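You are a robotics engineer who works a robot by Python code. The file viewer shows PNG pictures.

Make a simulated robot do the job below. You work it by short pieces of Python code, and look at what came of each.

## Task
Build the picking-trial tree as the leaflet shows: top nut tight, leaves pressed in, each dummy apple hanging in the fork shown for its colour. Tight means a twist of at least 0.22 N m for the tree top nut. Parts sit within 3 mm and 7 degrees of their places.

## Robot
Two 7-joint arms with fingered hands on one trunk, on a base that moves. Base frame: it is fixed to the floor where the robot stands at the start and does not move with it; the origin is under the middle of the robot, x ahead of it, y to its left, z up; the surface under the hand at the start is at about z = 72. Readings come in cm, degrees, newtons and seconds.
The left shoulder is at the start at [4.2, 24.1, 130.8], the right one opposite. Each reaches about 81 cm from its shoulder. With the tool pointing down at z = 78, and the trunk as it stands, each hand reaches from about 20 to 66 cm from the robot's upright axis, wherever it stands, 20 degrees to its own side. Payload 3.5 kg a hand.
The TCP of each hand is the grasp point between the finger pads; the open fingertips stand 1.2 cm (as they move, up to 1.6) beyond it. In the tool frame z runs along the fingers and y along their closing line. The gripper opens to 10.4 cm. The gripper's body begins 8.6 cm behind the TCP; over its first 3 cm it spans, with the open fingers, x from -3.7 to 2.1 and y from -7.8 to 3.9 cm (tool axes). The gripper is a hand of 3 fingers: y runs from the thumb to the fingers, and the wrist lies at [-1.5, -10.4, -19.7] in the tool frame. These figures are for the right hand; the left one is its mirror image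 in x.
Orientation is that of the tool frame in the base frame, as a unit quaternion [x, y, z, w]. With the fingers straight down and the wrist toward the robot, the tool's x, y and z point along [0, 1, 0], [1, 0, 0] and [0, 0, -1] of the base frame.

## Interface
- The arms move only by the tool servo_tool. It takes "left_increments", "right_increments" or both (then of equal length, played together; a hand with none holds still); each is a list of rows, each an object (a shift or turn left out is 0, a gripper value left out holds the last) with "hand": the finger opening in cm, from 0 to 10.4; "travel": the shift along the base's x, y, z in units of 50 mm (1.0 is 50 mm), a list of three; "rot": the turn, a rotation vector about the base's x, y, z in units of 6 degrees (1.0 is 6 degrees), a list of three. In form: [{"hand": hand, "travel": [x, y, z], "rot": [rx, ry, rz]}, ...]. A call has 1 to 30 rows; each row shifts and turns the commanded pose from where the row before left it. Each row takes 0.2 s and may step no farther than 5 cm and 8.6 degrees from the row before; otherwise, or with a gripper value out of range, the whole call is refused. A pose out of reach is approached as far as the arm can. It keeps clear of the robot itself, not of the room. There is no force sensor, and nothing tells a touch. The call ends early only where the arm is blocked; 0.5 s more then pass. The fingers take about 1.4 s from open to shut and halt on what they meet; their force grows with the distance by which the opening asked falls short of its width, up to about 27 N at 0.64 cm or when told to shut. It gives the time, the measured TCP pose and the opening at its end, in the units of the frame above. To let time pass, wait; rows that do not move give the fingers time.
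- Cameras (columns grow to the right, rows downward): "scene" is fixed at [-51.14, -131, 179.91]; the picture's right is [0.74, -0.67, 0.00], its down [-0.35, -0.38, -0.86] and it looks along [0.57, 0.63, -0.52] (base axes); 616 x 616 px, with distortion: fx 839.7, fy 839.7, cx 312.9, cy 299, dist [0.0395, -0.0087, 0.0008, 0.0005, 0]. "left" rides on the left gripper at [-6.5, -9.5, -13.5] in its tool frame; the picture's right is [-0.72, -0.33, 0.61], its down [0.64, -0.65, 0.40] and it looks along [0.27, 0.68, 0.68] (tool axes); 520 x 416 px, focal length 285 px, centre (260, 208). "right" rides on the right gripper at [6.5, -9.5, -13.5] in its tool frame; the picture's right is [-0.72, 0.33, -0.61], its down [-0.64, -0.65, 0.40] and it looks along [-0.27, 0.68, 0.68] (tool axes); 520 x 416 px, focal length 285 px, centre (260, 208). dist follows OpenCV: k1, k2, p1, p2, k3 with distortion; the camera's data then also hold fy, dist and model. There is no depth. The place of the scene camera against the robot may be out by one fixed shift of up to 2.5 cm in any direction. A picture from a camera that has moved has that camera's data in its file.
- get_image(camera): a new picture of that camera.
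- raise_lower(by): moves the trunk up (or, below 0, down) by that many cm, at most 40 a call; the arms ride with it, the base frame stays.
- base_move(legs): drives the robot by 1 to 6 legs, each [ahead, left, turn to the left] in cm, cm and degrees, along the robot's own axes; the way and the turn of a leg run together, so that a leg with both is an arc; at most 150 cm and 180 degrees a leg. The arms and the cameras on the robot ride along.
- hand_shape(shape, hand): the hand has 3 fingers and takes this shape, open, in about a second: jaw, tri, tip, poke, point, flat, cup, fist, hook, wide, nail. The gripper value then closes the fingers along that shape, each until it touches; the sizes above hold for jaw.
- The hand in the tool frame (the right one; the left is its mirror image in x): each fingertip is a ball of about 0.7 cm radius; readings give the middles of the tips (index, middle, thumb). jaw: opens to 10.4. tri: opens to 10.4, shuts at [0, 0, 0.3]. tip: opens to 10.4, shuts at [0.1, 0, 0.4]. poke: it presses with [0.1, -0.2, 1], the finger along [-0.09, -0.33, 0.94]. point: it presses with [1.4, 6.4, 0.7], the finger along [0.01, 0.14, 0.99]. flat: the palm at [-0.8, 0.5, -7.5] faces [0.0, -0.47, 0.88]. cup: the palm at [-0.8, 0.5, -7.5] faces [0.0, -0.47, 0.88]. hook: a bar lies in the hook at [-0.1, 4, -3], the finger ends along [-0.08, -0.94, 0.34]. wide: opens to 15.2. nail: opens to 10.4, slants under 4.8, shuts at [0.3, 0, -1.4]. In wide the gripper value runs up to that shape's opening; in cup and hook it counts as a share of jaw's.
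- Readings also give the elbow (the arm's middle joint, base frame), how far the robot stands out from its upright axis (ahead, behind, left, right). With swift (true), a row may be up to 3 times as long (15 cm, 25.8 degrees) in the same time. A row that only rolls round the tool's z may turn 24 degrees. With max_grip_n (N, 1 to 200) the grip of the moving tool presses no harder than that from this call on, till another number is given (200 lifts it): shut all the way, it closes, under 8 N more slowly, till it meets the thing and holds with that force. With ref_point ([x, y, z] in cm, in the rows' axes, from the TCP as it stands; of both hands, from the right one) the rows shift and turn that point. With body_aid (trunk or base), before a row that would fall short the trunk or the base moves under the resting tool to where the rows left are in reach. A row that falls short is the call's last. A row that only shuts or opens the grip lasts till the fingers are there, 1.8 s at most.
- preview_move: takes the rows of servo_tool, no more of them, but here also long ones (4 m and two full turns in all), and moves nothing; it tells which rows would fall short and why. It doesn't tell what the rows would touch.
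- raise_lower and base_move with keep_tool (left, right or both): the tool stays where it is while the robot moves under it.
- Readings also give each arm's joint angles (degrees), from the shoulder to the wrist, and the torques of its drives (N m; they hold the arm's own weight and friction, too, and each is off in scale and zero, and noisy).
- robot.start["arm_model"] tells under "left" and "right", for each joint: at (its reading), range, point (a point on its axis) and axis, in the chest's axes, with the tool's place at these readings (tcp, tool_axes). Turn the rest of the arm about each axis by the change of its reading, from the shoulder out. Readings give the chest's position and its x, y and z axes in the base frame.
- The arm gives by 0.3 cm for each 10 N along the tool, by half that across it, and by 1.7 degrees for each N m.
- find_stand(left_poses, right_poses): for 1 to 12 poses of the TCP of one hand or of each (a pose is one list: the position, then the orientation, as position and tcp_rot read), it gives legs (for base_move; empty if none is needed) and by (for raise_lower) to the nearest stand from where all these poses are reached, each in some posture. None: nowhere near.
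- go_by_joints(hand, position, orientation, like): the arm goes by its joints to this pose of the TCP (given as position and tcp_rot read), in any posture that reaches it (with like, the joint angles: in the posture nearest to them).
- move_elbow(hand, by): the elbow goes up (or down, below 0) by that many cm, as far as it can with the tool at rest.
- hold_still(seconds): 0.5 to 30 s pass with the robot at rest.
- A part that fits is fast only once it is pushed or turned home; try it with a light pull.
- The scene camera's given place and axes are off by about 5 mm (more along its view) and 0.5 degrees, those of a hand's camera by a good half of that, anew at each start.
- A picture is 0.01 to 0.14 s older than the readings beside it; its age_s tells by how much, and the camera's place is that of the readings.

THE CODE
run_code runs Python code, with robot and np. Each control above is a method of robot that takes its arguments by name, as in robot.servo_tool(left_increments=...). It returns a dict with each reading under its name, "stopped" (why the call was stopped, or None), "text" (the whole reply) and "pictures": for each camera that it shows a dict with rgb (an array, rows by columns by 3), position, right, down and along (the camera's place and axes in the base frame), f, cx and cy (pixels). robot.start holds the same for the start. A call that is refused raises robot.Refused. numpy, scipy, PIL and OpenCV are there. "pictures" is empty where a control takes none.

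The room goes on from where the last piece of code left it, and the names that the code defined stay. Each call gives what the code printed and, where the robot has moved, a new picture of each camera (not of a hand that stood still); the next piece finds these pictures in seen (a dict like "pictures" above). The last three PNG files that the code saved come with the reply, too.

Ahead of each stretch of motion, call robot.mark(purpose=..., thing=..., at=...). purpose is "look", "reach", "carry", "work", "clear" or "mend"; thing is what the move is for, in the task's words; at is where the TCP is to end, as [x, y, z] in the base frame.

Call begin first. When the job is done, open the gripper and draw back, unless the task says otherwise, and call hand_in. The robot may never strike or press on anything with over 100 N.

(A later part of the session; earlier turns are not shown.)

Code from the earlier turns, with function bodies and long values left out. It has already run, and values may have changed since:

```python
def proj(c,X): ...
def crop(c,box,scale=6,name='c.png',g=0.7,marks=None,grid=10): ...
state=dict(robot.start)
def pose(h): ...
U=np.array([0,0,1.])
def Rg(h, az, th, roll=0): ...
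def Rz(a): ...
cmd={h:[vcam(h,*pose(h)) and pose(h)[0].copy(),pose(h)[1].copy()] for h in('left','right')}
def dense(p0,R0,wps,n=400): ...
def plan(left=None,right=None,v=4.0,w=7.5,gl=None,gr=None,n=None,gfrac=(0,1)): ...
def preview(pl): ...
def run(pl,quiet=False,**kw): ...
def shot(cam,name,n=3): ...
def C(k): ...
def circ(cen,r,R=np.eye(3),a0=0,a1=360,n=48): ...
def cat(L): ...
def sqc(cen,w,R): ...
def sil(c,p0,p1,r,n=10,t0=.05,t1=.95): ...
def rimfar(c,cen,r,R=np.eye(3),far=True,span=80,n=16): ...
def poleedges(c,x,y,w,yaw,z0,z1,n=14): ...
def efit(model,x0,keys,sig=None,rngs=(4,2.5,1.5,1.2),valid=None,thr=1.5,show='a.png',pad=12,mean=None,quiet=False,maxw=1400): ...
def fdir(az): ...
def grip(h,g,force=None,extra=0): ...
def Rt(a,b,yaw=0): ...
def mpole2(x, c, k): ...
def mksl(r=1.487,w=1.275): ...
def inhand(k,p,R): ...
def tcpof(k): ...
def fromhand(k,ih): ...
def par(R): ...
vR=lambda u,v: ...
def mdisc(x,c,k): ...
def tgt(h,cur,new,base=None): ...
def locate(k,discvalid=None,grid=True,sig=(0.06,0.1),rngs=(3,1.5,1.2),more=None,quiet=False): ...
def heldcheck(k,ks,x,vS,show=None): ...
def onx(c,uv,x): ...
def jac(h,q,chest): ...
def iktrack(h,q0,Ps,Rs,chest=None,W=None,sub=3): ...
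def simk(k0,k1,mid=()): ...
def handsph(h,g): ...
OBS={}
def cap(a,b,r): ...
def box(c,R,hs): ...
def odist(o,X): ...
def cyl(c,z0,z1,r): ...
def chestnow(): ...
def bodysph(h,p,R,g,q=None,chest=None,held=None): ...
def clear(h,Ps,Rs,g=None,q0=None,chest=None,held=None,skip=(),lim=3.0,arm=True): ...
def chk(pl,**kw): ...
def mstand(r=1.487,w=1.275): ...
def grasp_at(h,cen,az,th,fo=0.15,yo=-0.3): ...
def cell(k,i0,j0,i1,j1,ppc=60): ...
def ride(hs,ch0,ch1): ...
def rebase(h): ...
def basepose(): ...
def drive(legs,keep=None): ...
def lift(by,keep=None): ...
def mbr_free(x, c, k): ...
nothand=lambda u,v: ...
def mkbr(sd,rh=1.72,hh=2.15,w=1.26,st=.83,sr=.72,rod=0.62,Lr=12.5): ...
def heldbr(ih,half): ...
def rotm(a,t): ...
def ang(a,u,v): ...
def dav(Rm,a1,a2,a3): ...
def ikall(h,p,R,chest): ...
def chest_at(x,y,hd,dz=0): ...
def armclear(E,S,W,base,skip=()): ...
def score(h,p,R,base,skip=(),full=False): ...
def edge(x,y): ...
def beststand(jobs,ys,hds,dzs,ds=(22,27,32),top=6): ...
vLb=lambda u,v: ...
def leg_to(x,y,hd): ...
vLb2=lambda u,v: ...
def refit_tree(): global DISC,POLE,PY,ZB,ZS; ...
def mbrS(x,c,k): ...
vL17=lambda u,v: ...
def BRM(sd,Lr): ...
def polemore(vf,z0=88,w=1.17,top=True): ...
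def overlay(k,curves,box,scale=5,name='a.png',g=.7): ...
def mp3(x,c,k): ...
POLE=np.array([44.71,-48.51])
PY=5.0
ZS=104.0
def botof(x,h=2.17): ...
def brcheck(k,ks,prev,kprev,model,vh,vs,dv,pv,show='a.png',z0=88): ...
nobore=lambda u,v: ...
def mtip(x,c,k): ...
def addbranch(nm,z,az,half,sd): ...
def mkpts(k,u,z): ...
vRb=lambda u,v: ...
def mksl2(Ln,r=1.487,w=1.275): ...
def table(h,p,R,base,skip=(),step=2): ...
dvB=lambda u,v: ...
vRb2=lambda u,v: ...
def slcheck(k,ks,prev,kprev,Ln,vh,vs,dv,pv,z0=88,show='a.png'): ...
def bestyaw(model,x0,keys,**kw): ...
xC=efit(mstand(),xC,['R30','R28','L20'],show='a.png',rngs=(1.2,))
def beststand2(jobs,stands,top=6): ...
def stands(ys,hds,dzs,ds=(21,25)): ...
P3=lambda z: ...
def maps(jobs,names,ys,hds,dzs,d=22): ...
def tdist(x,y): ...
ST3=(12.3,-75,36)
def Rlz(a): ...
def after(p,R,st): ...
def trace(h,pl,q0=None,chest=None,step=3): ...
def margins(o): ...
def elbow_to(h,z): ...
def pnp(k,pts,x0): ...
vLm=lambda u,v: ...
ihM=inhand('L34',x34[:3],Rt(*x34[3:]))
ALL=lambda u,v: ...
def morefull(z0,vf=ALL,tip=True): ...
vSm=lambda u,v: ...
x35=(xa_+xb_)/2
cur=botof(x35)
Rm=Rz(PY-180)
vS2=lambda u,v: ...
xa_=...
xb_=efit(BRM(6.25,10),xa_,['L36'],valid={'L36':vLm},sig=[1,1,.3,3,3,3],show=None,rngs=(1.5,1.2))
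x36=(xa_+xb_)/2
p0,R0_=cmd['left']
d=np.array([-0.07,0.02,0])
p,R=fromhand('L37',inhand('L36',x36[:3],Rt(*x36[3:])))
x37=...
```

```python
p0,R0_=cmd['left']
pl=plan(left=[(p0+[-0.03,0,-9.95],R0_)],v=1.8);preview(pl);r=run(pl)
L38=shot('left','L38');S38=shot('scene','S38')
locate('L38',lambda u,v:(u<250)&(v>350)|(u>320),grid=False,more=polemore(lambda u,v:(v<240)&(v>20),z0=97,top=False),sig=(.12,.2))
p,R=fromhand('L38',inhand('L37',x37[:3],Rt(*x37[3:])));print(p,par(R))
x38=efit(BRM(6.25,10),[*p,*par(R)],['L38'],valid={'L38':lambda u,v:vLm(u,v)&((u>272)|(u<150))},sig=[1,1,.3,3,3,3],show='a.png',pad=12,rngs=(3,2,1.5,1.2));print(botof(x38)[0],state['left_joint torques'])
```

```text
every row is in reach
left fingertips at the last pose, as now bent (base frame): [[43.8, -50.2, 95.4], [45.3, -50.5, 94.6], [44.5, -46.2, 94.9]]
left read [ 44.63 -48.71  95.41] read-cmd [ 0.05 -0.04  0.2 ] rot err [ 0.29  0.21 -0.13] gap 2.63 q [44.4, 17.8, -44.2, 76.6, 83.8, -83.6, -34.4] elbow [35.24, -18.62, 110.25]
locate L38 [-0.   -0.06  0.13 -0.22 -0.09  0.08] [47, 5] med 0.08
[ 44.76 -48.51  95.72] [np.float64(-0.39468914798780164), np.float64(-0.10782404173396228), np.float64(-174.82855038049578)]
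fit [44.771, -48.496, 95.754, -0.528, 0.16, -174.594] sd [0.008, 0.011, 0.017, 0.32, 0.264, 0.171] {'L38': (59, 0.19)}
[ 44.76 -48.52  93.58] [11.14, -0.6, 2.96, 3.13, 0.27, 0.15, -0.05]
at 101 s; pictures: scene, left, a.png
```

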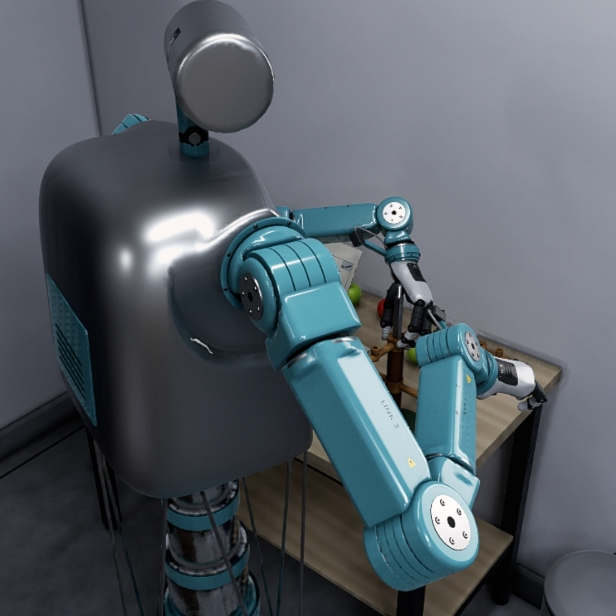

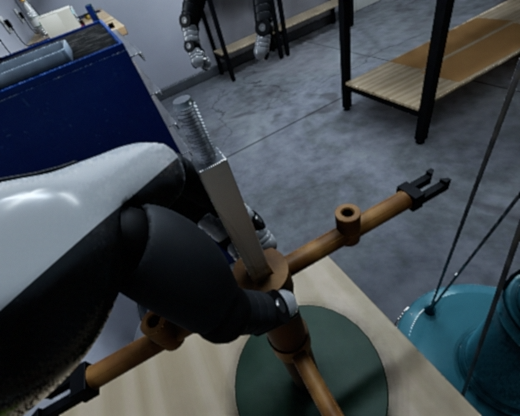

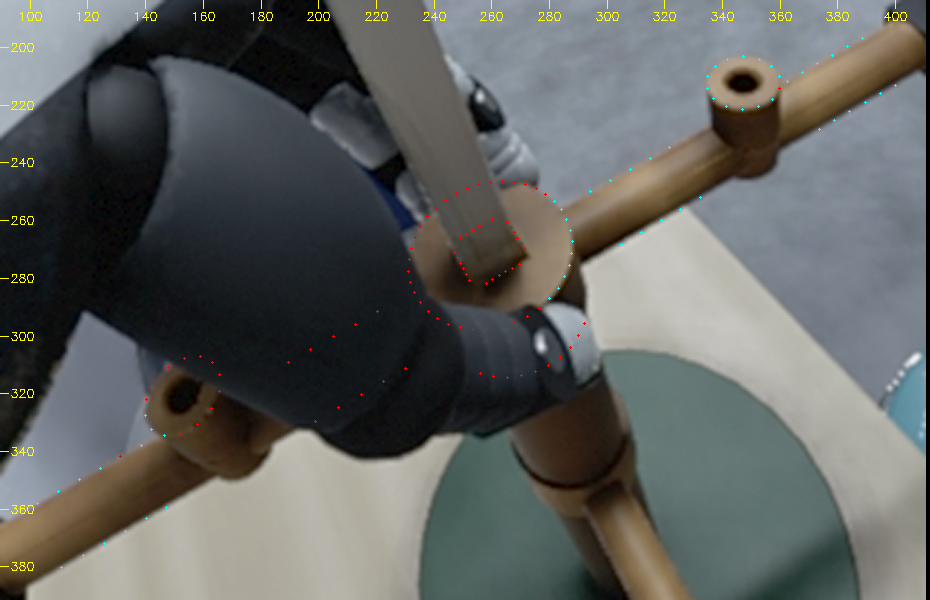

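```python
robot.mark(purpose='clear',thing='middle branch',at=[35.7,-15,103])
r=grip('left',6.0)
L39=shot('left','L39')
addbranch('t2',94.55,PY,13.2,6.25);OBS['trunk']=cyl(POLE,73,95.7,1.7)
p0,R0_=cmd['left']
pl=plan(left=[(p0-R0_[:,2]*7+[1,0,0],R0_),([50,-38,106],None),([42,-24,106],Rg('left',-140,30)),([36,-15,103],Rg('left',-105,30))]);preview(pl);chk(pl);trace('left',pl,step=4)
```

```text
left gap 5.83 tips [[-0.56, 3.61, 0.39], [1.13, 3.69, 0.3], [-0.01, -3.84, 0.33]] stopped None t 103.0
every row is in reach
left fingertips at the last pose, as now bent (base frame): [[39.2, -16.5, 103.0], [39.7, -15.1, 102.3], [32.2, -14.1, 102.8]]
left clearances {('pole', 'hand'): (1.4, 0), ('trunk', 'hand'): (1.1, 0), ('t2', 'hand'): (1.9, 0)} end q [-46.  37.  49. 135.  87. -66.   3.] max ik err 0.0 elbow [  1.36   1.42 114.74]
   [ 47. -49.  98.] [ 49.  17. -43.  74.  85. -86. -34.] 0.0 [ 36. -19. 112.]
   [ 50. -39. 106.] [ 53.  29. -36.  79.  95. -98. -34.] 0.0 [ 38. -13. 115.]
   [ 45. -28. 106.] [ 26.  55. -17. 107. 100. -81. -14.] 0.0 [ 27.   0. 115.]
   [ 40. -20. 105.] [-31.  57.  34. 127.  97. -67.  -1.] 0.0 [ 12.   6. 117.]
   [ 36. -15. 103.] [-46.  37.  49. 135.  87. -66.   3.] 0.0 [  1.   1. 115.]
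at 103 s; pictures: scene, left
```

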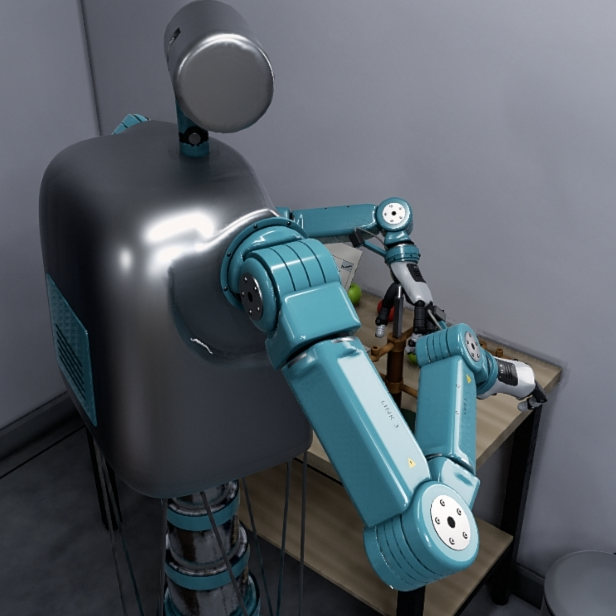

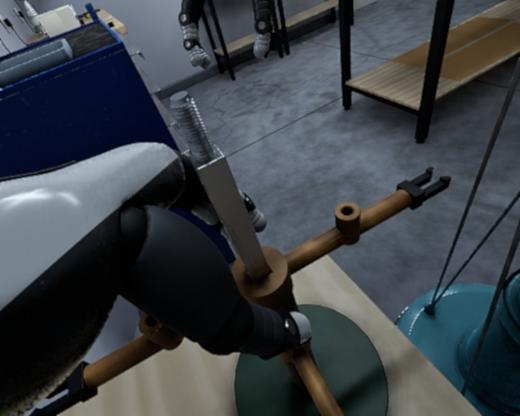

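```python
pl=plan(left=[(p0-R0_[:,2]*7+[1,0,0],R0_),([50,-38,105],None),([41,-22,104],Rg('left',-125,30))]);chk(pl);r=run(pl)
L40=shot('left','L40');S40=shot('scene','S40')
robot.mark(purpose='reach',thing='third trunk sleeve',at=[67.4,-46,75.2])
print(after(*pose('left'),np.array(ST3))[0],after(*pose('right'),np.array(ST3))[0],leg_to(*ST3))
crop(L40,(260,60,520,416),3,'a.png')
```

```text
left clearances {('pole', 'hand'): (1.4, 0), ('trunk', 'hand'): (1.1, 0), ('t2', 'hand'): (1.9, 0)} end q [-28.  62.  25. 126.  94. -60.   2.] max ik err 0.0 elbow [ 14.19   6.2  118.27]
left read [ 40.87 -21.94 103.99] read-cmd [-0.13  0.06 -0.01] rot err [-0.24 -0.2  -0.04] gap 5.84 q [-27.1, 60.6, 24.9, 126.2, 93.8, -60.7, 1.8] elbow [13.86, 5.92, 117.57]
[ 20.84 -33.11 103.99] [ 58.04 -70.2  100.12] [[1.6685754392123695, -33.45304431459535, 48.1]]
at 107 s; pictures: scene, left, a.png
```

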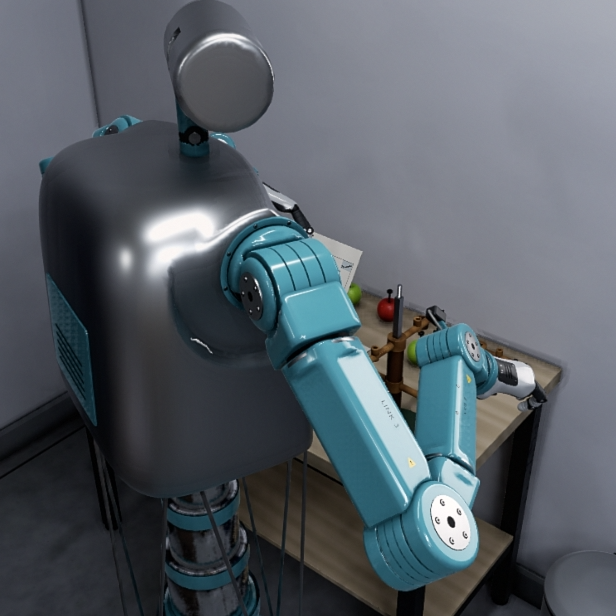

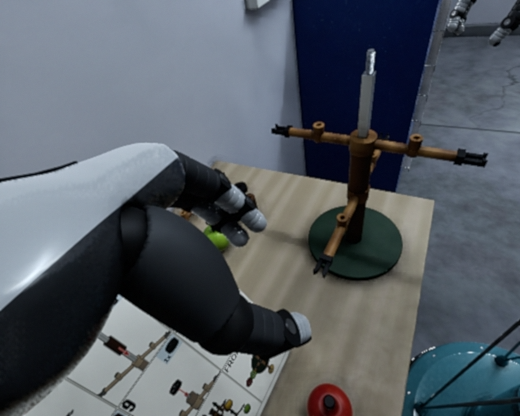

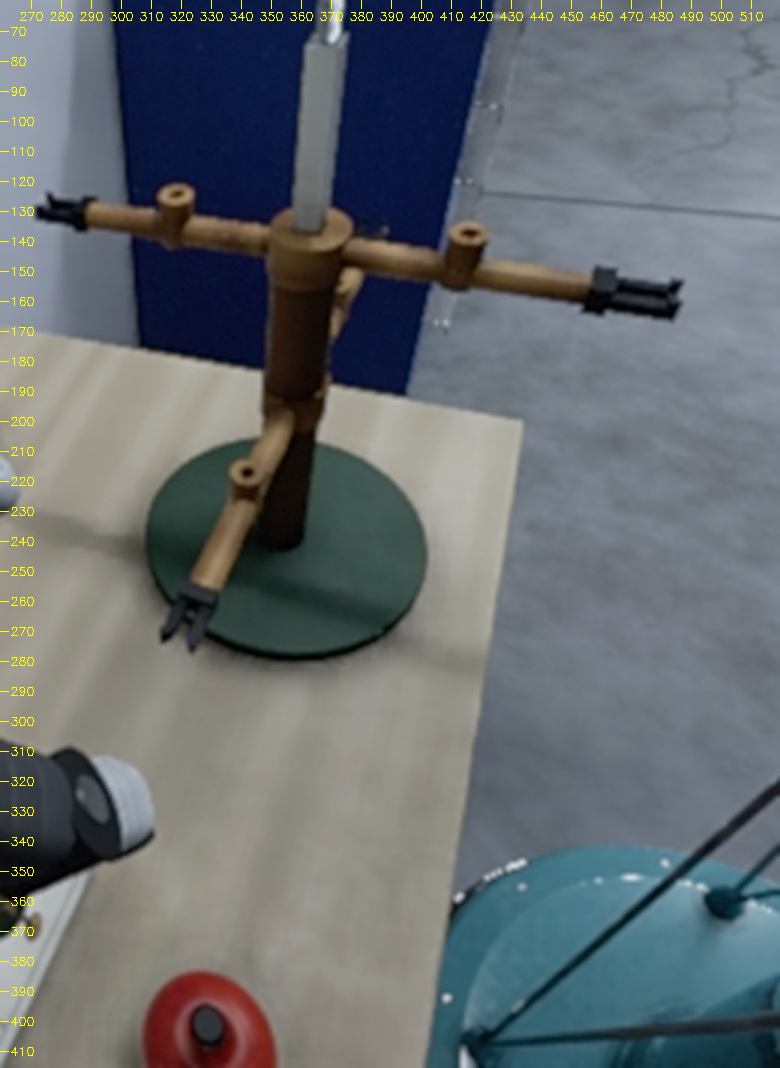

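```python
locate('L40',lambda u,v:(v>222),more=morefull(95.66,lambda u,v:v<128,tip=False),sig=(.1,.15))
t2=efit(BRM(6.25,10),[*POLE,95.66,0,0,PY],['L40','S40'],valid={'S40':lambda u,v:(u>372)&(u<414),'L40':lambda u,v:(u<352)|(u>372)|(v>138)},sig=[.03,.03,1,1,1,3],show='a.png',rngs=(2.5,1.5,1.2))
t1=efit(BRM(7.5,12.5),[*POLE,86.45,0,0,PY-90],['L40','S30','R30'],valid={'S30':lambda u,v:(u>403),'L40':lambda u,v:(v>205),'R30':lambda u,v:(u<212)},sig=[.03,.03,1,1,1,3],show='b.png',rngs=(2.5,1.5,1.2))
r=drive(leg_to(*ST3));rebase('left');rebase('right')
L41=shot('left','L41');R41=shot('right','R41')
```

```text
locate L40 [ 0.2   0.06  0.09 -0.14 -0.04  0.07] [34, 63, 27, 0] med 0.21
fit [44.665, -48.463, 95.702, -1.218, -0.191, 5.304] sd [0.01, 0.009, 0.007, 0.368, 0.125, 0.159] {'L40': (106, 0.22), 'S40': (85, 0.28)}
fit [44.682, -48.469, 86.675, 1.292, 0.159, -84.174] sd [0.017, 0.011, 0.024, 0.189, 0.321, 0.128] {'L40': (28, 0.54), 'S30': (33, 0.28), 'R30': (34, 0.2)}
base [  3.99 -43.56 -12.1 ] -> [ 12.41 -75.11  36.3 ] stopped None chest [13.93, -73.73, 131.13] t 109.2
left read [ 20.79 -32.89 104.04] read-cmd [-0.07  0.23  0.04] rot err [ 0.01 -0.14 -0.76] gap 5.84 q [-26.8, 60.8, 24.6, 126.1, 93.8, -60.7, 1.8] elbow [-18.05, -34.04, 117.73]
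right read [ 57.71 -70.1  100.13] read-cmd [-0.42 -0.02  0.03] rot err [ 0.07 -0.14 -0.47] gap 6.76 q [1.2, 53.3, -22.3, 138.5, 15.4, -69.8, 91.0] elbow [45.08, -110.0, 111.77]
at 109 s; pictures: scene, right, left, a.png, b.png
```

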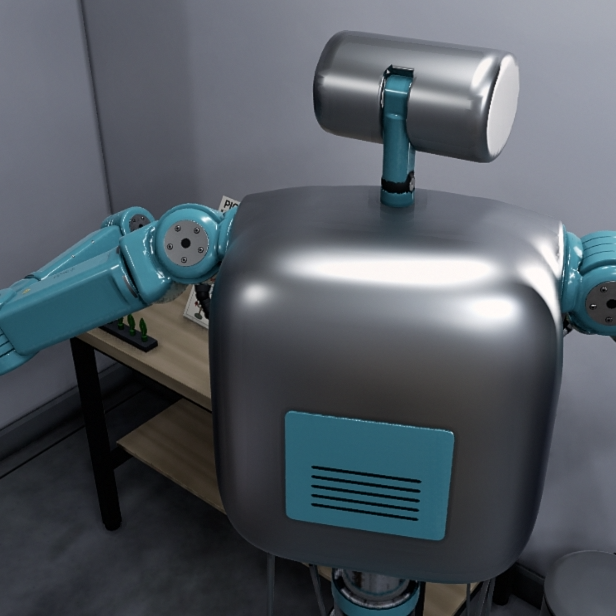

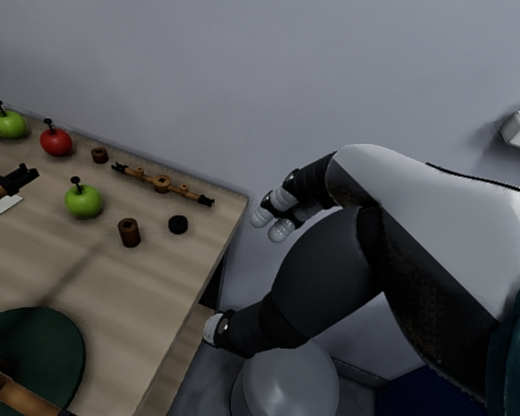

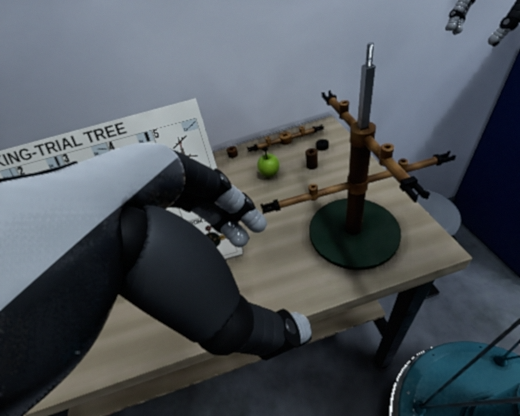

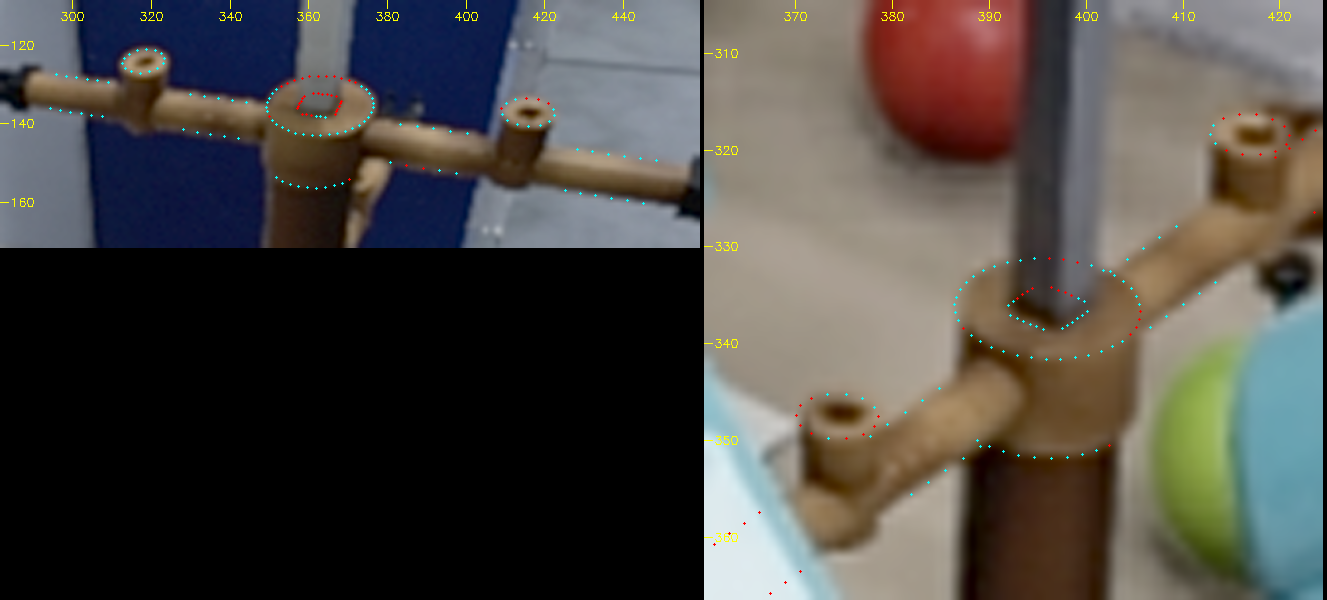

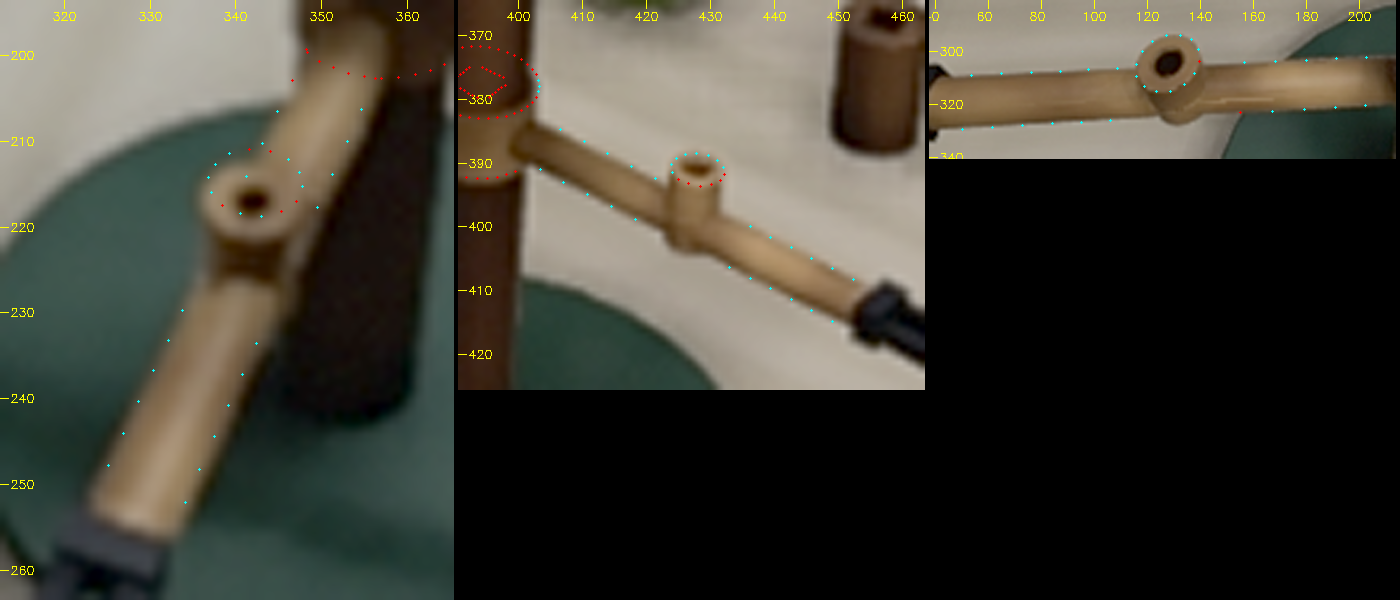

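```python
b3=(*basepose(),-12);ch3=chest_at(*b3)
gC,RC=grasp_at('right',[67.42,-45.97,74.85],100,28,fo=0.08,yo=-0.55)
preC=gC-RC[:,2]*8
pl=plan(right=[(preC+[0,0,12],RC)],gr=6.0);preview(pl);q=clear('right',pl['right']['P'],pl['right']['R'])
Pn,RR=dense(preC,RC,[(gC,RC)],6);q=clear('right',Pn,RR.as_matrix(),q0=q,chest=ch3,g=6)
RCi=Rg('right',84.6,25)
Pn,RR=dense(gC,RC,[(gC+[0,-1,8],None),([63,-54,100],None),([54,-52,110],RCi),([45,-48.5,110],RCi)],20);q=clear('right',Pn,RR.as_matrix(),q0=q,chest=ch3,g=2,skip=['slC'])
o=iktrack('right',q,[[45,-48.5,110],np.array([45,-48.5,98.7])],[RCi,RCi],ch3,sub=6);print(o[-1])
for dz in(0,-12): print(score('right',[45,-48.5,110],RCi,(*b3[:3],dz),full=True))
table('right',[45,-48.5,110],RCi,b3,step=3)
```

```text
every row is in reach
right fingertips at the last pose, as now bent (base frame): [[72.4, -48.3, 93.7], [72.8, -49.8, 92.9], [64.6, -50.3, 93.5]]
right clearances {} end q [ 39.  19. -40.  82.  12. -60.  75.] max ik err 0.0 elbow [ 49.4  -87.63 108.48]
right clearances {('t2', 'hand'): (0.0, 3), ('slC', 'hand'): (0.9, 5), ('table', 'hand'): (1.3, 5), ('nut', 'hand'): (2.1, 5)} end q [ 38.  13. -42.  74.   3. -52.  80.] max ik err 0.0 elbow [ 49.14 -84.07  93.97]
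right clearances {('table', 'hand'): (1.3, 0), ('nut', 'hand'): (2.5, 0), ('t2', 'hand'): (-1.0, 2), ('pole', 'hand'): (2.2, 19)} end q [ 111.    6.  -83.  120.   68. -115.  156.] max ik err 4.44 elbow [ 56.61 -73.17 125.95]
(array([ 101.1 ,    5.35,  -97.7 ,  122.32,   54.04, -109.48,  163.34]), np.float64(2.772202566979711e-07))
(np.float64(21.8), array([ 112.,    3., -112.,  118., -118.,   91.,  -12.]), array([ 53., -74., 139.]))
(np.float64(18.5), array([ 137.,    5., -102.,  120.,  -96.,   89.,  -18.]), array([ 52., -76., 137.]))
   [ 160.   -4. -120.  120.  -82.   62.  -18.] mg 10.0 E [ 42. -78. 144.] cl 9.5
   [ 149.    2. -111.  120.  -90.   75.  -17.] mg 21.0 E [ 48. -77. 141.] cl 9.5
   [ 137.    5. -102.  120.  -96.   89.  -18.] mg 24.0 E [ 52. -76. 137.] cl 9.5
   [ 125.    7.  -93.  120. -103.  102.  -20.] mg 13.0 E [ 55. -75. 132.] cl 9.5
   [ 112.    7.  -83.  120.   69. -115.  156.] mg 0.0 E [ 57. -73. 126.] cl 9.5
at 109 s; pictures: scene
```

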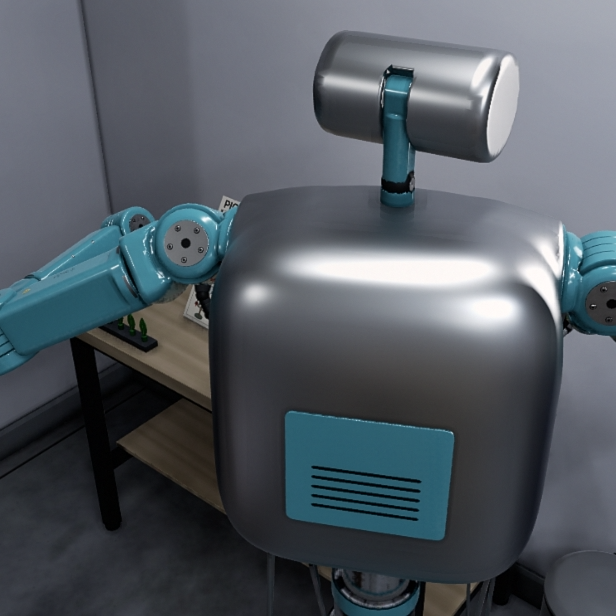

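```python
def nat(h,p,R,base,skip=()):
    o=ikall(h,p,R,chest_at(*base))
    if o is None: return -99,None
    q,mg,E,S,W=o;s=np.minimum(np.minimum(mg,30),armclear(E,S,W,base,skip)*4);s[(q[:,5]>0)|(E[:,2]>S[2]+3)|(q[:,2]>60)]=-50;i=s.argmax();return round(s[i]),q[i].round(0)
def handclear(h,p,R,g,skip=(),held=None):
    X,r,nm=bodysph(h,np.array(p,float),R,g,held=held);d={k:round(float((odist(o,X)-r).min()),1) for k,o in OBS.items() if k not in skip};return {k:v for k,v in d.items() if v<3}
bx,by,bh=basepose()
for hd in(36,20,5):
  for dz in(0,-12):
    print(hd,dz,[(a,nat('right',[45,-48.5,110],Rg('right',a,25),(bx,by,hd,dz))[0]) for a in(30,60,85,95,110,120,135,150)])
for a in(125,135,150,165):
    g,R=grasp_at('right',[67.42,-45.97,74.85],a,28);print(a,nat('right',g,R,b3),[handclear('right',g-R[:,2]*t+U*u,R,6,['table','slC']) for t,u in((0,0),(4,0),(8,0),(0,5))])
```

```text
36 0 [(30, -3), (60, -6), (85, 10), (95, 18), (110, 19), (120, 19), (135, 21), (150, 26)]
36 -12 [(30, -26), (60, -19), (85, -11), (95, -2), (110, 9), (120, 16), (135, 17), (150, 22)]
20 0 [(30, -9), (60, 4), (85, 15), (95, 20), (110, 27), (120, 30), (135, 30), (150, 30)]
20 -12 [(30, -24), (60, -14), (85, 0), (95, 6), (110, 21), (120, 27), (135, 30), (150, 30)]
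5 0 [(30, -28), (60, -10), (85, 2), (95, 7), (110, 12), (120, 15), (135, 18), (150, 18)]
5 -12 [(30, -30), (60, -14), (85, -1), (95, 3), (110, 9), (120, 13), (135, 16), (150, 16)]
125 (30, array([ 37.,   8., -23.,  66.,  30., -48.,  23.])) [{}, {}, {}, {'t2': 2.3}]
135 (30, array([ 41.,   8., -23.,  59.,  43., -49.,   6.])) [{}, {}, {}, {}]
150 (30, array([ 51.,   7., -23.,  42.,  60., -54., -20.])) [{}, {}, {}, {}]
165 (-99, None) [{'green1': 2.8}, {}, {}, {}]
at 109 s; pictures: none, as the robot has not moved
```

```python
gC,RC=grasp_at('right',[67.42,-45.97,74.85],138,28,fo=0.08,yo=-0.55)
preC=gC-RC[:,2]*8
pl=plan(right=[([67,-59,98],Rg('right',125,29)),(preC+[0,0,12],RC)],gr=6.0);preview(pl);q=clear('right',pl['right']['P'],pl['right']['R'])
Pn,RR=dense(preC+[0,0,12],RC,[(preC,RC),(gC,RC)],12);clear('right',Pn,RR.as_matrix(),g=6,arm=False)
Pn,RR=dense(preC,RC,[(gC,RC)],6);q=clear('right',Pn,RR.as_matrix(),q0=q,chest=ch3,g=6)
RCi=Rg('right',122.6,26)
Pn,RR=dense(gC,RC,[(gC+[1.5,-2,8],None),([67,-54,100],None),([57,-53,109.5],RCi),([45,-48.5,110],RCi)],20);q=clear('right',Pn,RR.as_matrix(),q0=q,chest=ch3,g=2,skip=['slC'])
print(iktrack('right',q,[[45,-48.5,110],np.array([45,-48.5,98.7])],[RCi,RCi],ch3,sub=6)[-1])
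```

```text
every row is in reach
right fingertips at the last pose, as now bent (base frame): [[72.8, -44.8, 93.7], [74.0, -45.8, 92.9], [67.9, -51.2, 93.6]]
right clearances {} end q [ 55.  19. -45.  51.  69. -47.   5.] max ik err 0.0 elbow [ 53.7  -84.22 114.32]
right clearances {('slC', 'hand'): (0.9, 11), ('table', 'hand'): (1.3, 11)}
right clearances {('slC', 'hand'): (0.9, 5), ('table', 'hand'): (1.3, 5)} end q [ 50.  17. -48.  55.  62. -39.  11.] max ik err 0.0 elbow [ 53.87 -83.23  98.19]
right clearances {('table', 'hand'): (1.3, 0), ('pole', 'hand'): (2.3, 19)} end q [  79.   14.  -54.  129.   47. -111.   99.] max ik err 0.0 elbow [ 58.87 -77.28 110.72]
(array([ 65.97,  21.3 , -66.73, 131.5 ,  30.25, -98.16,  99.09]), np.float64(2.1107737710699267e-07))
at 109 s; pictures: scene
```

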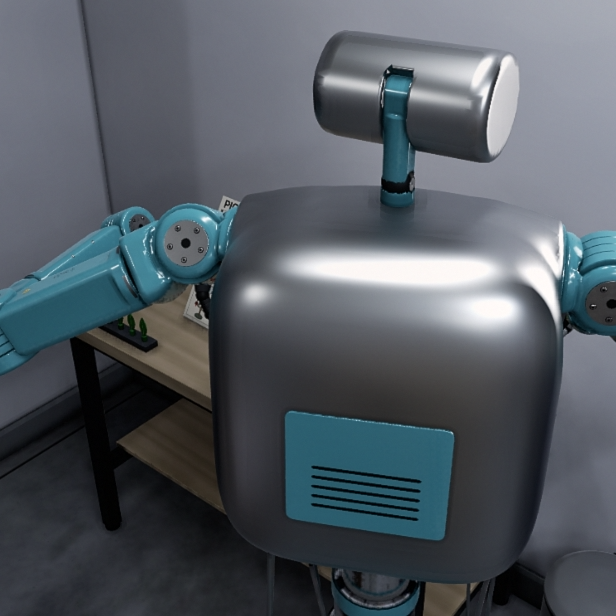

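```python
r=run(pl);r=lift(-12)
R42=shot('right','R42')
u=proj(C('R42'),xC[:3]);print(u)
xC2=efit(mstand(),xC,['R42'],valid={'R42':lambda u,v:~((u>198)&(v>308))},sig=[1,1,.02,10],show='a.png',pad=30)
print(tcpof('R42')[0]-cmd['right'][0])
```

```text
right read [ 70.62 -48.28  93.88] read-cmd [-0.02 -0.15 -0.03] rot err [0.08 0.22 0.33] gap 6.08 q [54.5, 18.2, -43.8, 49.6, 68.8, -47.6, 3.8] elbow [53.93, -83.91, 114.47]
trunk None [16.31, -72.21, 119.22] 7.989984699111694 [-28.6, 46.8] t 113.6
left read [ 20.89 -33.06  92.13] read-cmd [ 0.1  -0.17  0.09] rot err [-0.1  -0.03  0.26] gap 5.84 q [-25.1, 51.5, 31.7, 130.8, 91.3, -69.0, 1.0] elbow [-16.72, -35.98, 102.7]
right read [ 70.81 -48.33  81.85] read-cmd [ 0.17 -0.2  -0.06] rot err [ 0.14 -0.01 -0.09] gap 6.08 q [48.1, 16.7, -27.6, 64.2, 53.1, -56.5, 7.7] elbow [53.1, -84.1, 98.32]
[186.84 286.47]
fit [67.575, -45.931, 76.364, 21.281] sd [0.005, 0.01, 0.019, 1.231] {'R42': (83, 0.1)}
[ 0.05 -0.03 -0.01]
at 114 s; pictures: scene, right, left, a.png
```

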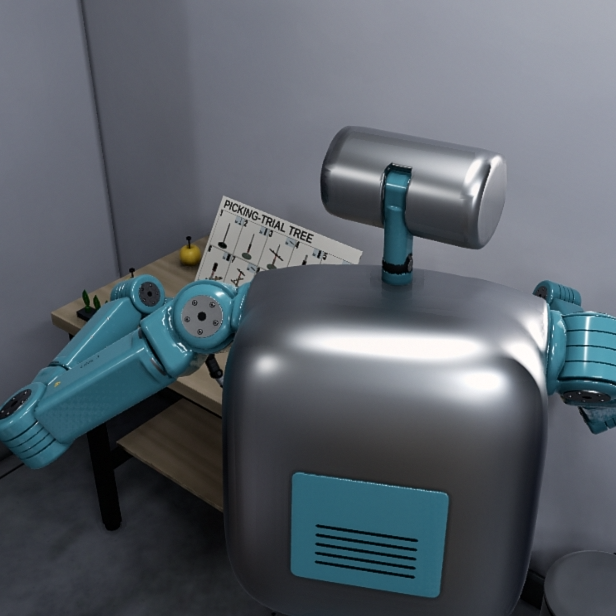

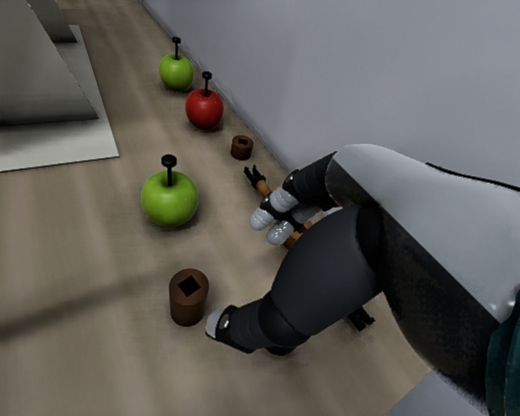

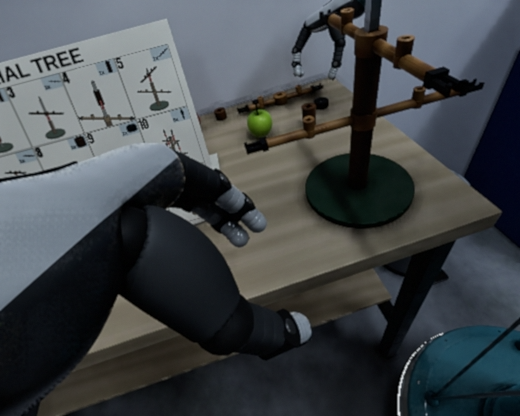

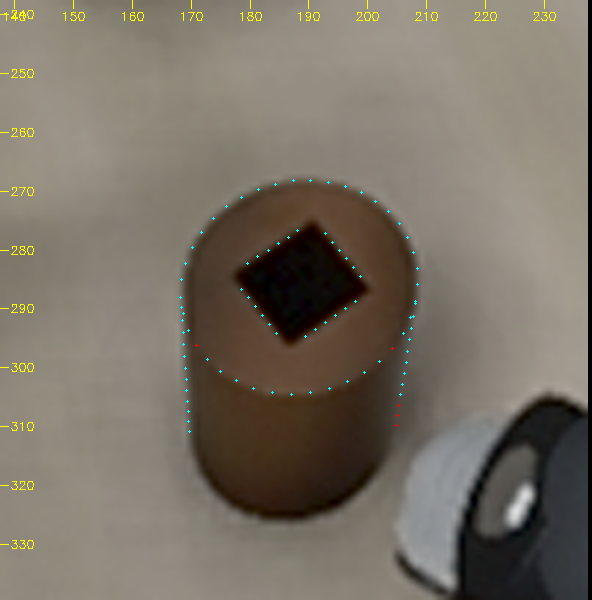

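```python
gC,RC=grasp_at('right',[67.52,-45.91,74.8],138,28,fo=0.08,yo=-0.5)
r=run(plan(right=[(gC,RC)],v=2.3));r=grip('right',0,9)
R43=shot('right','R43')
vRc=lambda u,v:(v<281)&~((u>255)&(v<250))
x43=efit(mksl2(4.45),[67.52,-45.91,71.92,0,0,21.3],['R43'],valid={'R43':vRc},sig=[1,1,.1,3,3,10],show='a.png',pad=30,rngs=(6,3,1.5,1.2))
ihC=inhand('R43',x43[:3],Rt(*x43[3:]));print(ihC[0]);del OBS['slC']
```

```text
right read [ 68.02 -45.64  74.72] read-cmd [ 0.11 -0.05 -0.08] rot err [ 0.14 -0.01 -0.09] gap 6.08 q [46.7, 9.6, -29.1, 51.0, 52.9, -45.6, 0.3] elbow [51.09, -81.25, 97.19]
right gap 1.95 tips [[0.55, 1.72, 0.53], [-1.14, 1.61, 0.37], [-0.02, -2.28, 0.38]] stopped None t 117.2
fit [67.809, -45.815, 71.95, 1.436, -0.6, 20.812] sd [0.025, 0.044, 0.032, 0.446, 0.249, 1.133] {'R43': (76, 0.1)}
[-1.19 -0.25  2.51]
at 117 s; pictures: scene, right, a.png
```

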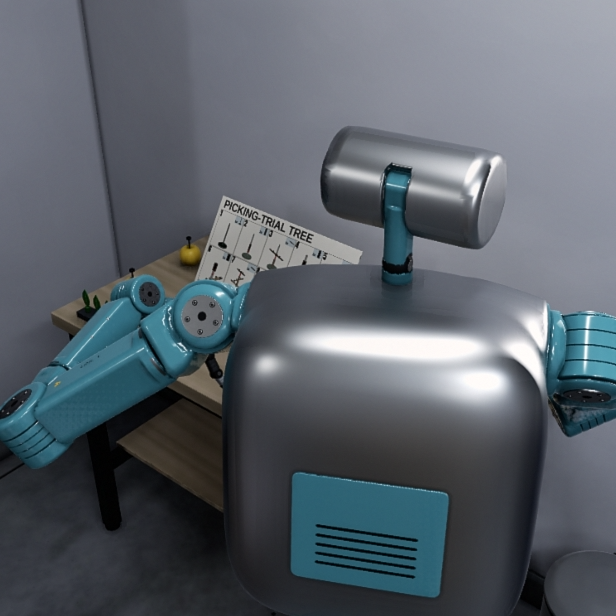

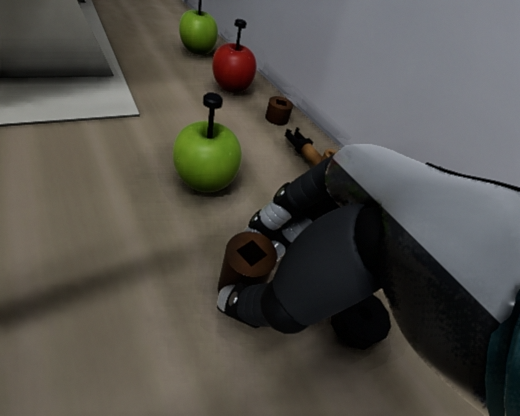

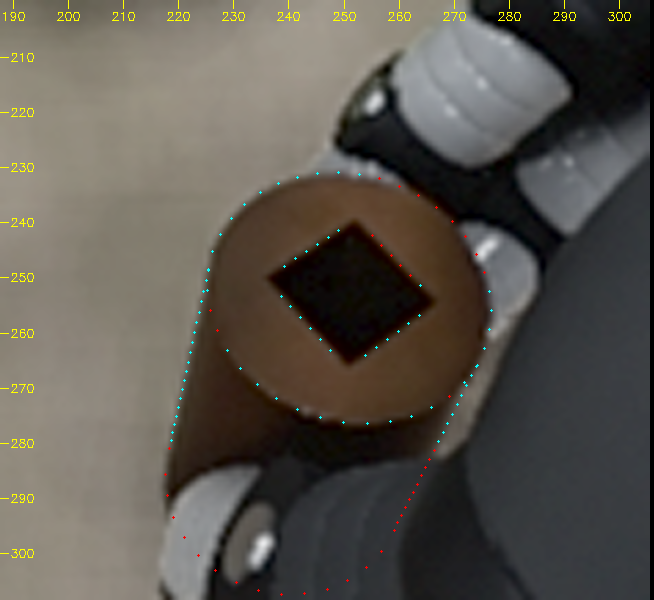

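```python
p0,R0_=cmd['right'];print([handclear('right',p0+U*u,R0_,2,['table']) for u in(2,4,5,6,8,10,12)])
robot.mark(purpose='carry',thing='third trunk sleeve',at=[45,-48.2,98.6])
r=lift(12)
cur=fromhand('R43',ihC);cur=(cur[0]+U*12,cur[1])
wC=tgt('right',cur,(np.array([*POLE,107.4])-fdir(122)*3.5,Rz(PY)))
heldC=np.array([[*(ihC[0]+ihC[1][:,2]*t),1.5] for t in(1.2,3.2)])
pl=plan(right=[([67,-52,101],None),([58,-53,109.5],wC[1]),wC],v=3.5);preview(pl);clear('right',pl['right']['P'],pl['right']['R'],g=2,held=heldC)
```

```text
[{}, {}, {}, {}, {}, {}, {}]
trunk None [14.02, -73.8, 131.14] 3.3709362098973648 [-40.6, 34.8] t 119.2
left read [ 20.87 -32.9  104.03] read-cmd [ 0.08 -0.01 -0.01] rot err [-0.16 -0.15  0.12] gap 5.84 q [-20.4, 53.0, 24.1, 126.0, 89.7, -69.7, 2.1] elbow [-16.6, -36.04, 113.84]
right read [ 67.96 -45.64  86.52] read-cmd [ 0.05 -0.05 -0.28] rot err [ 0.14 -0.01 -0.09] gap 1.96 q [50.2, 1.3, -15.5, 30.9, 50.0, -44.5, -15.2] elbow [49.04, -78.08, 112.32]
every row is in reach
right fingertips at the last pose, as now bent (base frame): [[47.8, -49.9, 110.0], [48.7, -51.2, 109.2], [45.0, -52.3, 109.9]]
right clearances {('pole', 'held'): (2.0, 14)} end q [  31.    3.  -33.  129.   13. -106.   57.] max ik err 0.0 elbow [ 42.95 -82.77 105.39]
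at 119 s; pictures: scene, right, left
```

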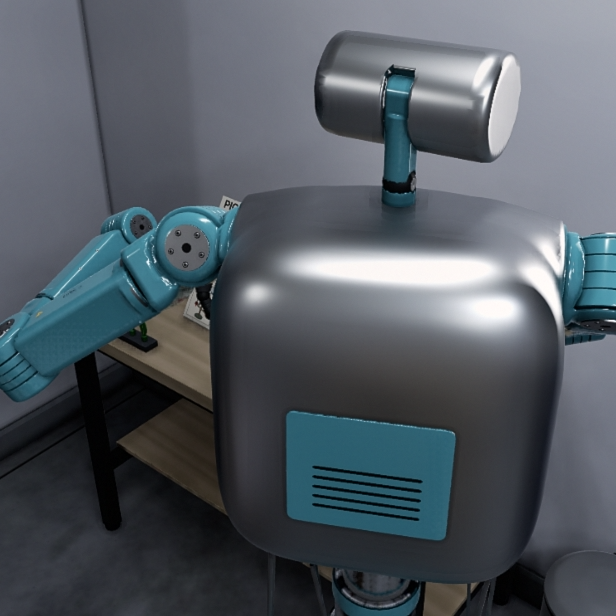

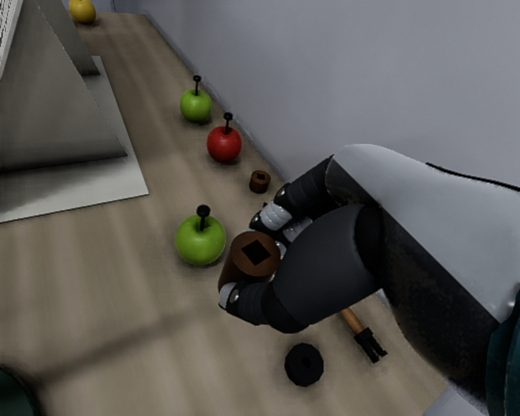

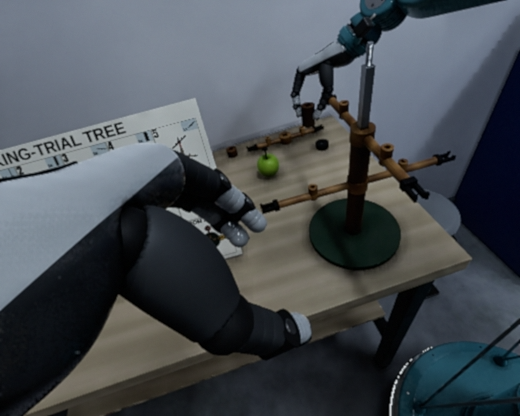

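```python
R44=shot('right','R44')
r=run(pl)
R45=shot('right','R45');L45=shot('left','L45')
crop(R45,(150,210,300,380),5,'a.png');crop(L45,(330,0,420,150),6,'b.png');crop(R44,(275,335,335,395),10,'c.png',g=.4)
```

```text
right read [ 46.87 -51.36 110.1 ] read-cmd [ 0.1  -0.13 -0.14] rot err [-0.1  -0.04 -0.33] gap 1.93 q [37.4, 12.5, -39.7, 128.5, 20.3, -102.0, 68.9] elbow [47.34, -85.23, 107.48]
at 122 s; pictures: scene, right, a.png, b.png, c.png
```

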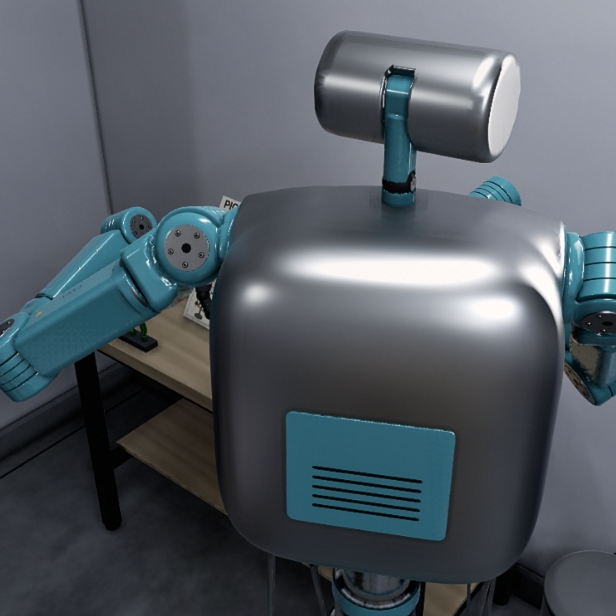

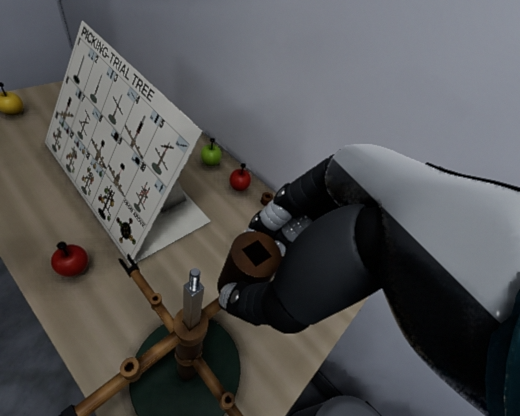

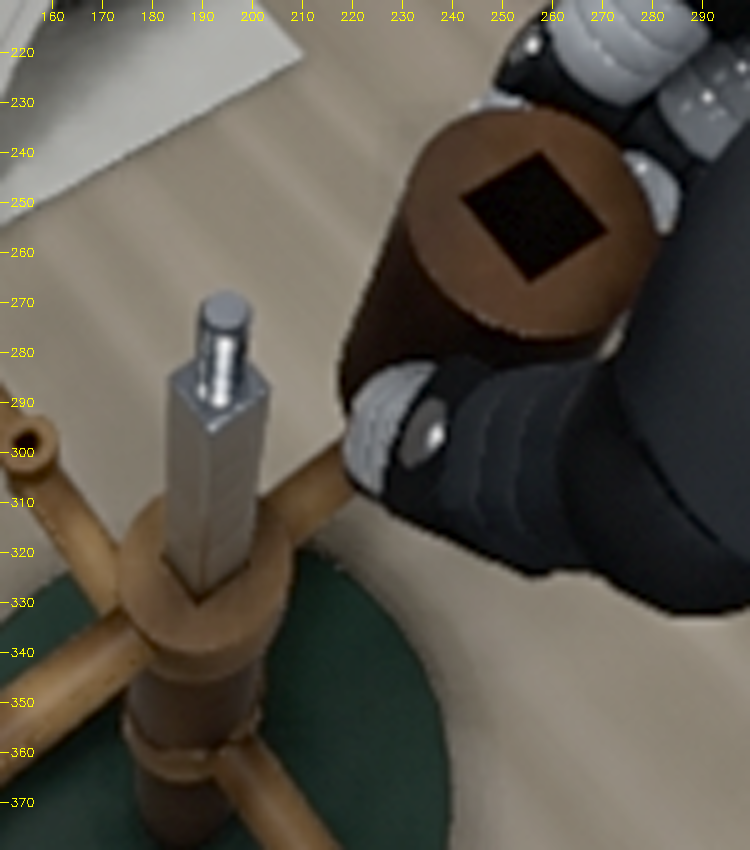

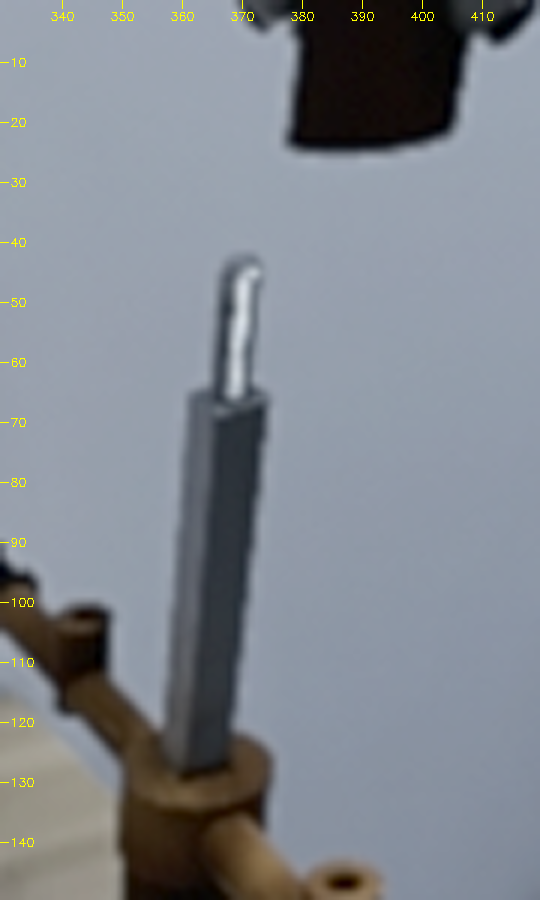

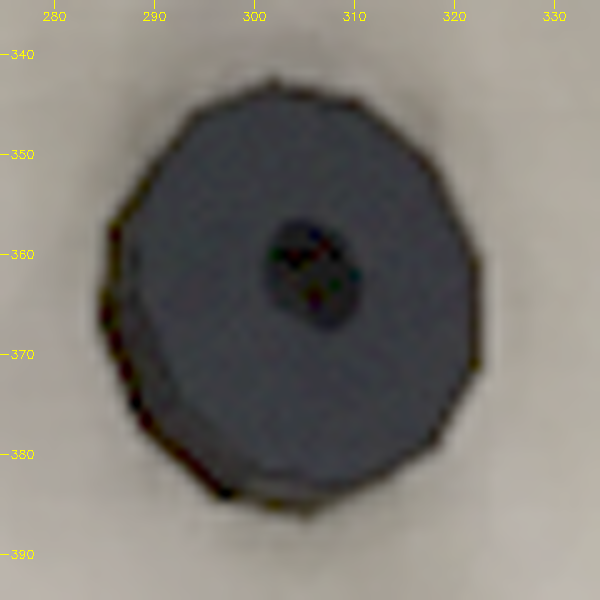

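```python
def morehub(z0,vf=ALL,tip=True,r=1.704):
    def more(c):
        L=[(poleedges(c,POLE[0],POLE[1],1.16,PY,z0+.6,ZS-.5,14),vf),(rimfar(c,[*POLE,z0],r,far=False,span=120,n=24),vf)]
        if tip and c['position'][2]>120: L.append((circ([*POLE,106.36],.335,n=16),vf))
        elif tip: L.append((sil(c,[*POLE,104.3],[*POLE,106.1],.37,n=6),vf))
        return L
    return more
locate('R45',lambda u,v:(u>215)|((u<150)&(v>390)),more=morehub(95.68),sig=(.12,.2))
locate('L45',lambda u,v:(u<335)|((v>225)&(u<385)),more=morehub(95.68),sig=(.12,.2))
overlay('R45',[circ([*POLE,106.36],.335)[0],circ([*POLE,95.68],1.7)[0],np.array([q+U*ZS for q in sqc([*POLE,0],1.17,Rz(PY))*2])],(165,260,220,345),7,'b.png')
p,R=fromhand('R45',ihC);print(p,par(R))
vRc=lambda u,v:((v<281)|((u<220)&(v<290)))&~((u>255)&(v<250))&(u<272)
def mslm(Ln):
    m=mksl2(Ln)
    def f(x,c,k):
        if k[0]=='L':
            R=Rt(*x[3:6]);b=np.array(x[:3]);return cat([sil(c,b+R[:,2]*2,b,1.487,n=8),rimfar(c,b,1.487,R,far=False,span=70,n=14)])
        return m(x,c,k)
    return f
x0=efit(mslm(4.45),[*p,*par(R)],['R45'],valid={'R45':vRc},sig=[1,1,.3,6,6,10],show=None,rngs=(7,5,3,1.5,1.2))
x45=efit(mslm(4.45),x0,['R45','L45'],valid={'R45':vRc},sig=[1,1,.3,6,6,10],show='a.png',rngs=(3,1.5,1.2))
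```

```text
locate R45 [-0.01  0.05  0.    0.04 -0.05 -0.1 ] [232, 39, 41, 20, 13] med 0.07
locate L45 [ 0.17  0.17 -0.06 -0.17  0.02 -0.04] [48, 40, 42, 21, 7] med 0.15
[ 46.46 -51.45 107.28] [np.float64(-0.02039169746896527), np.float64(0.038077241620768684), np.float64(4.669600541222114)]
fit [46.42, -51.408, 107.366, 2.83, 3.233, 2.646] sd [0.04, 0.038, 0.051, 0.345, 0.327, 1.105] {'R45': (66, 0.09)}
fit [46.404, -51.426, 107.41, 2.815, 3.198, 2.439] sd [0.014, 0.012, 0.01, 0.173, 0.193, 1.077] {'R45': (66, 0.09), 'L45': (27, 0.18)}
at 122 s; pictures: b.png, a.png
```

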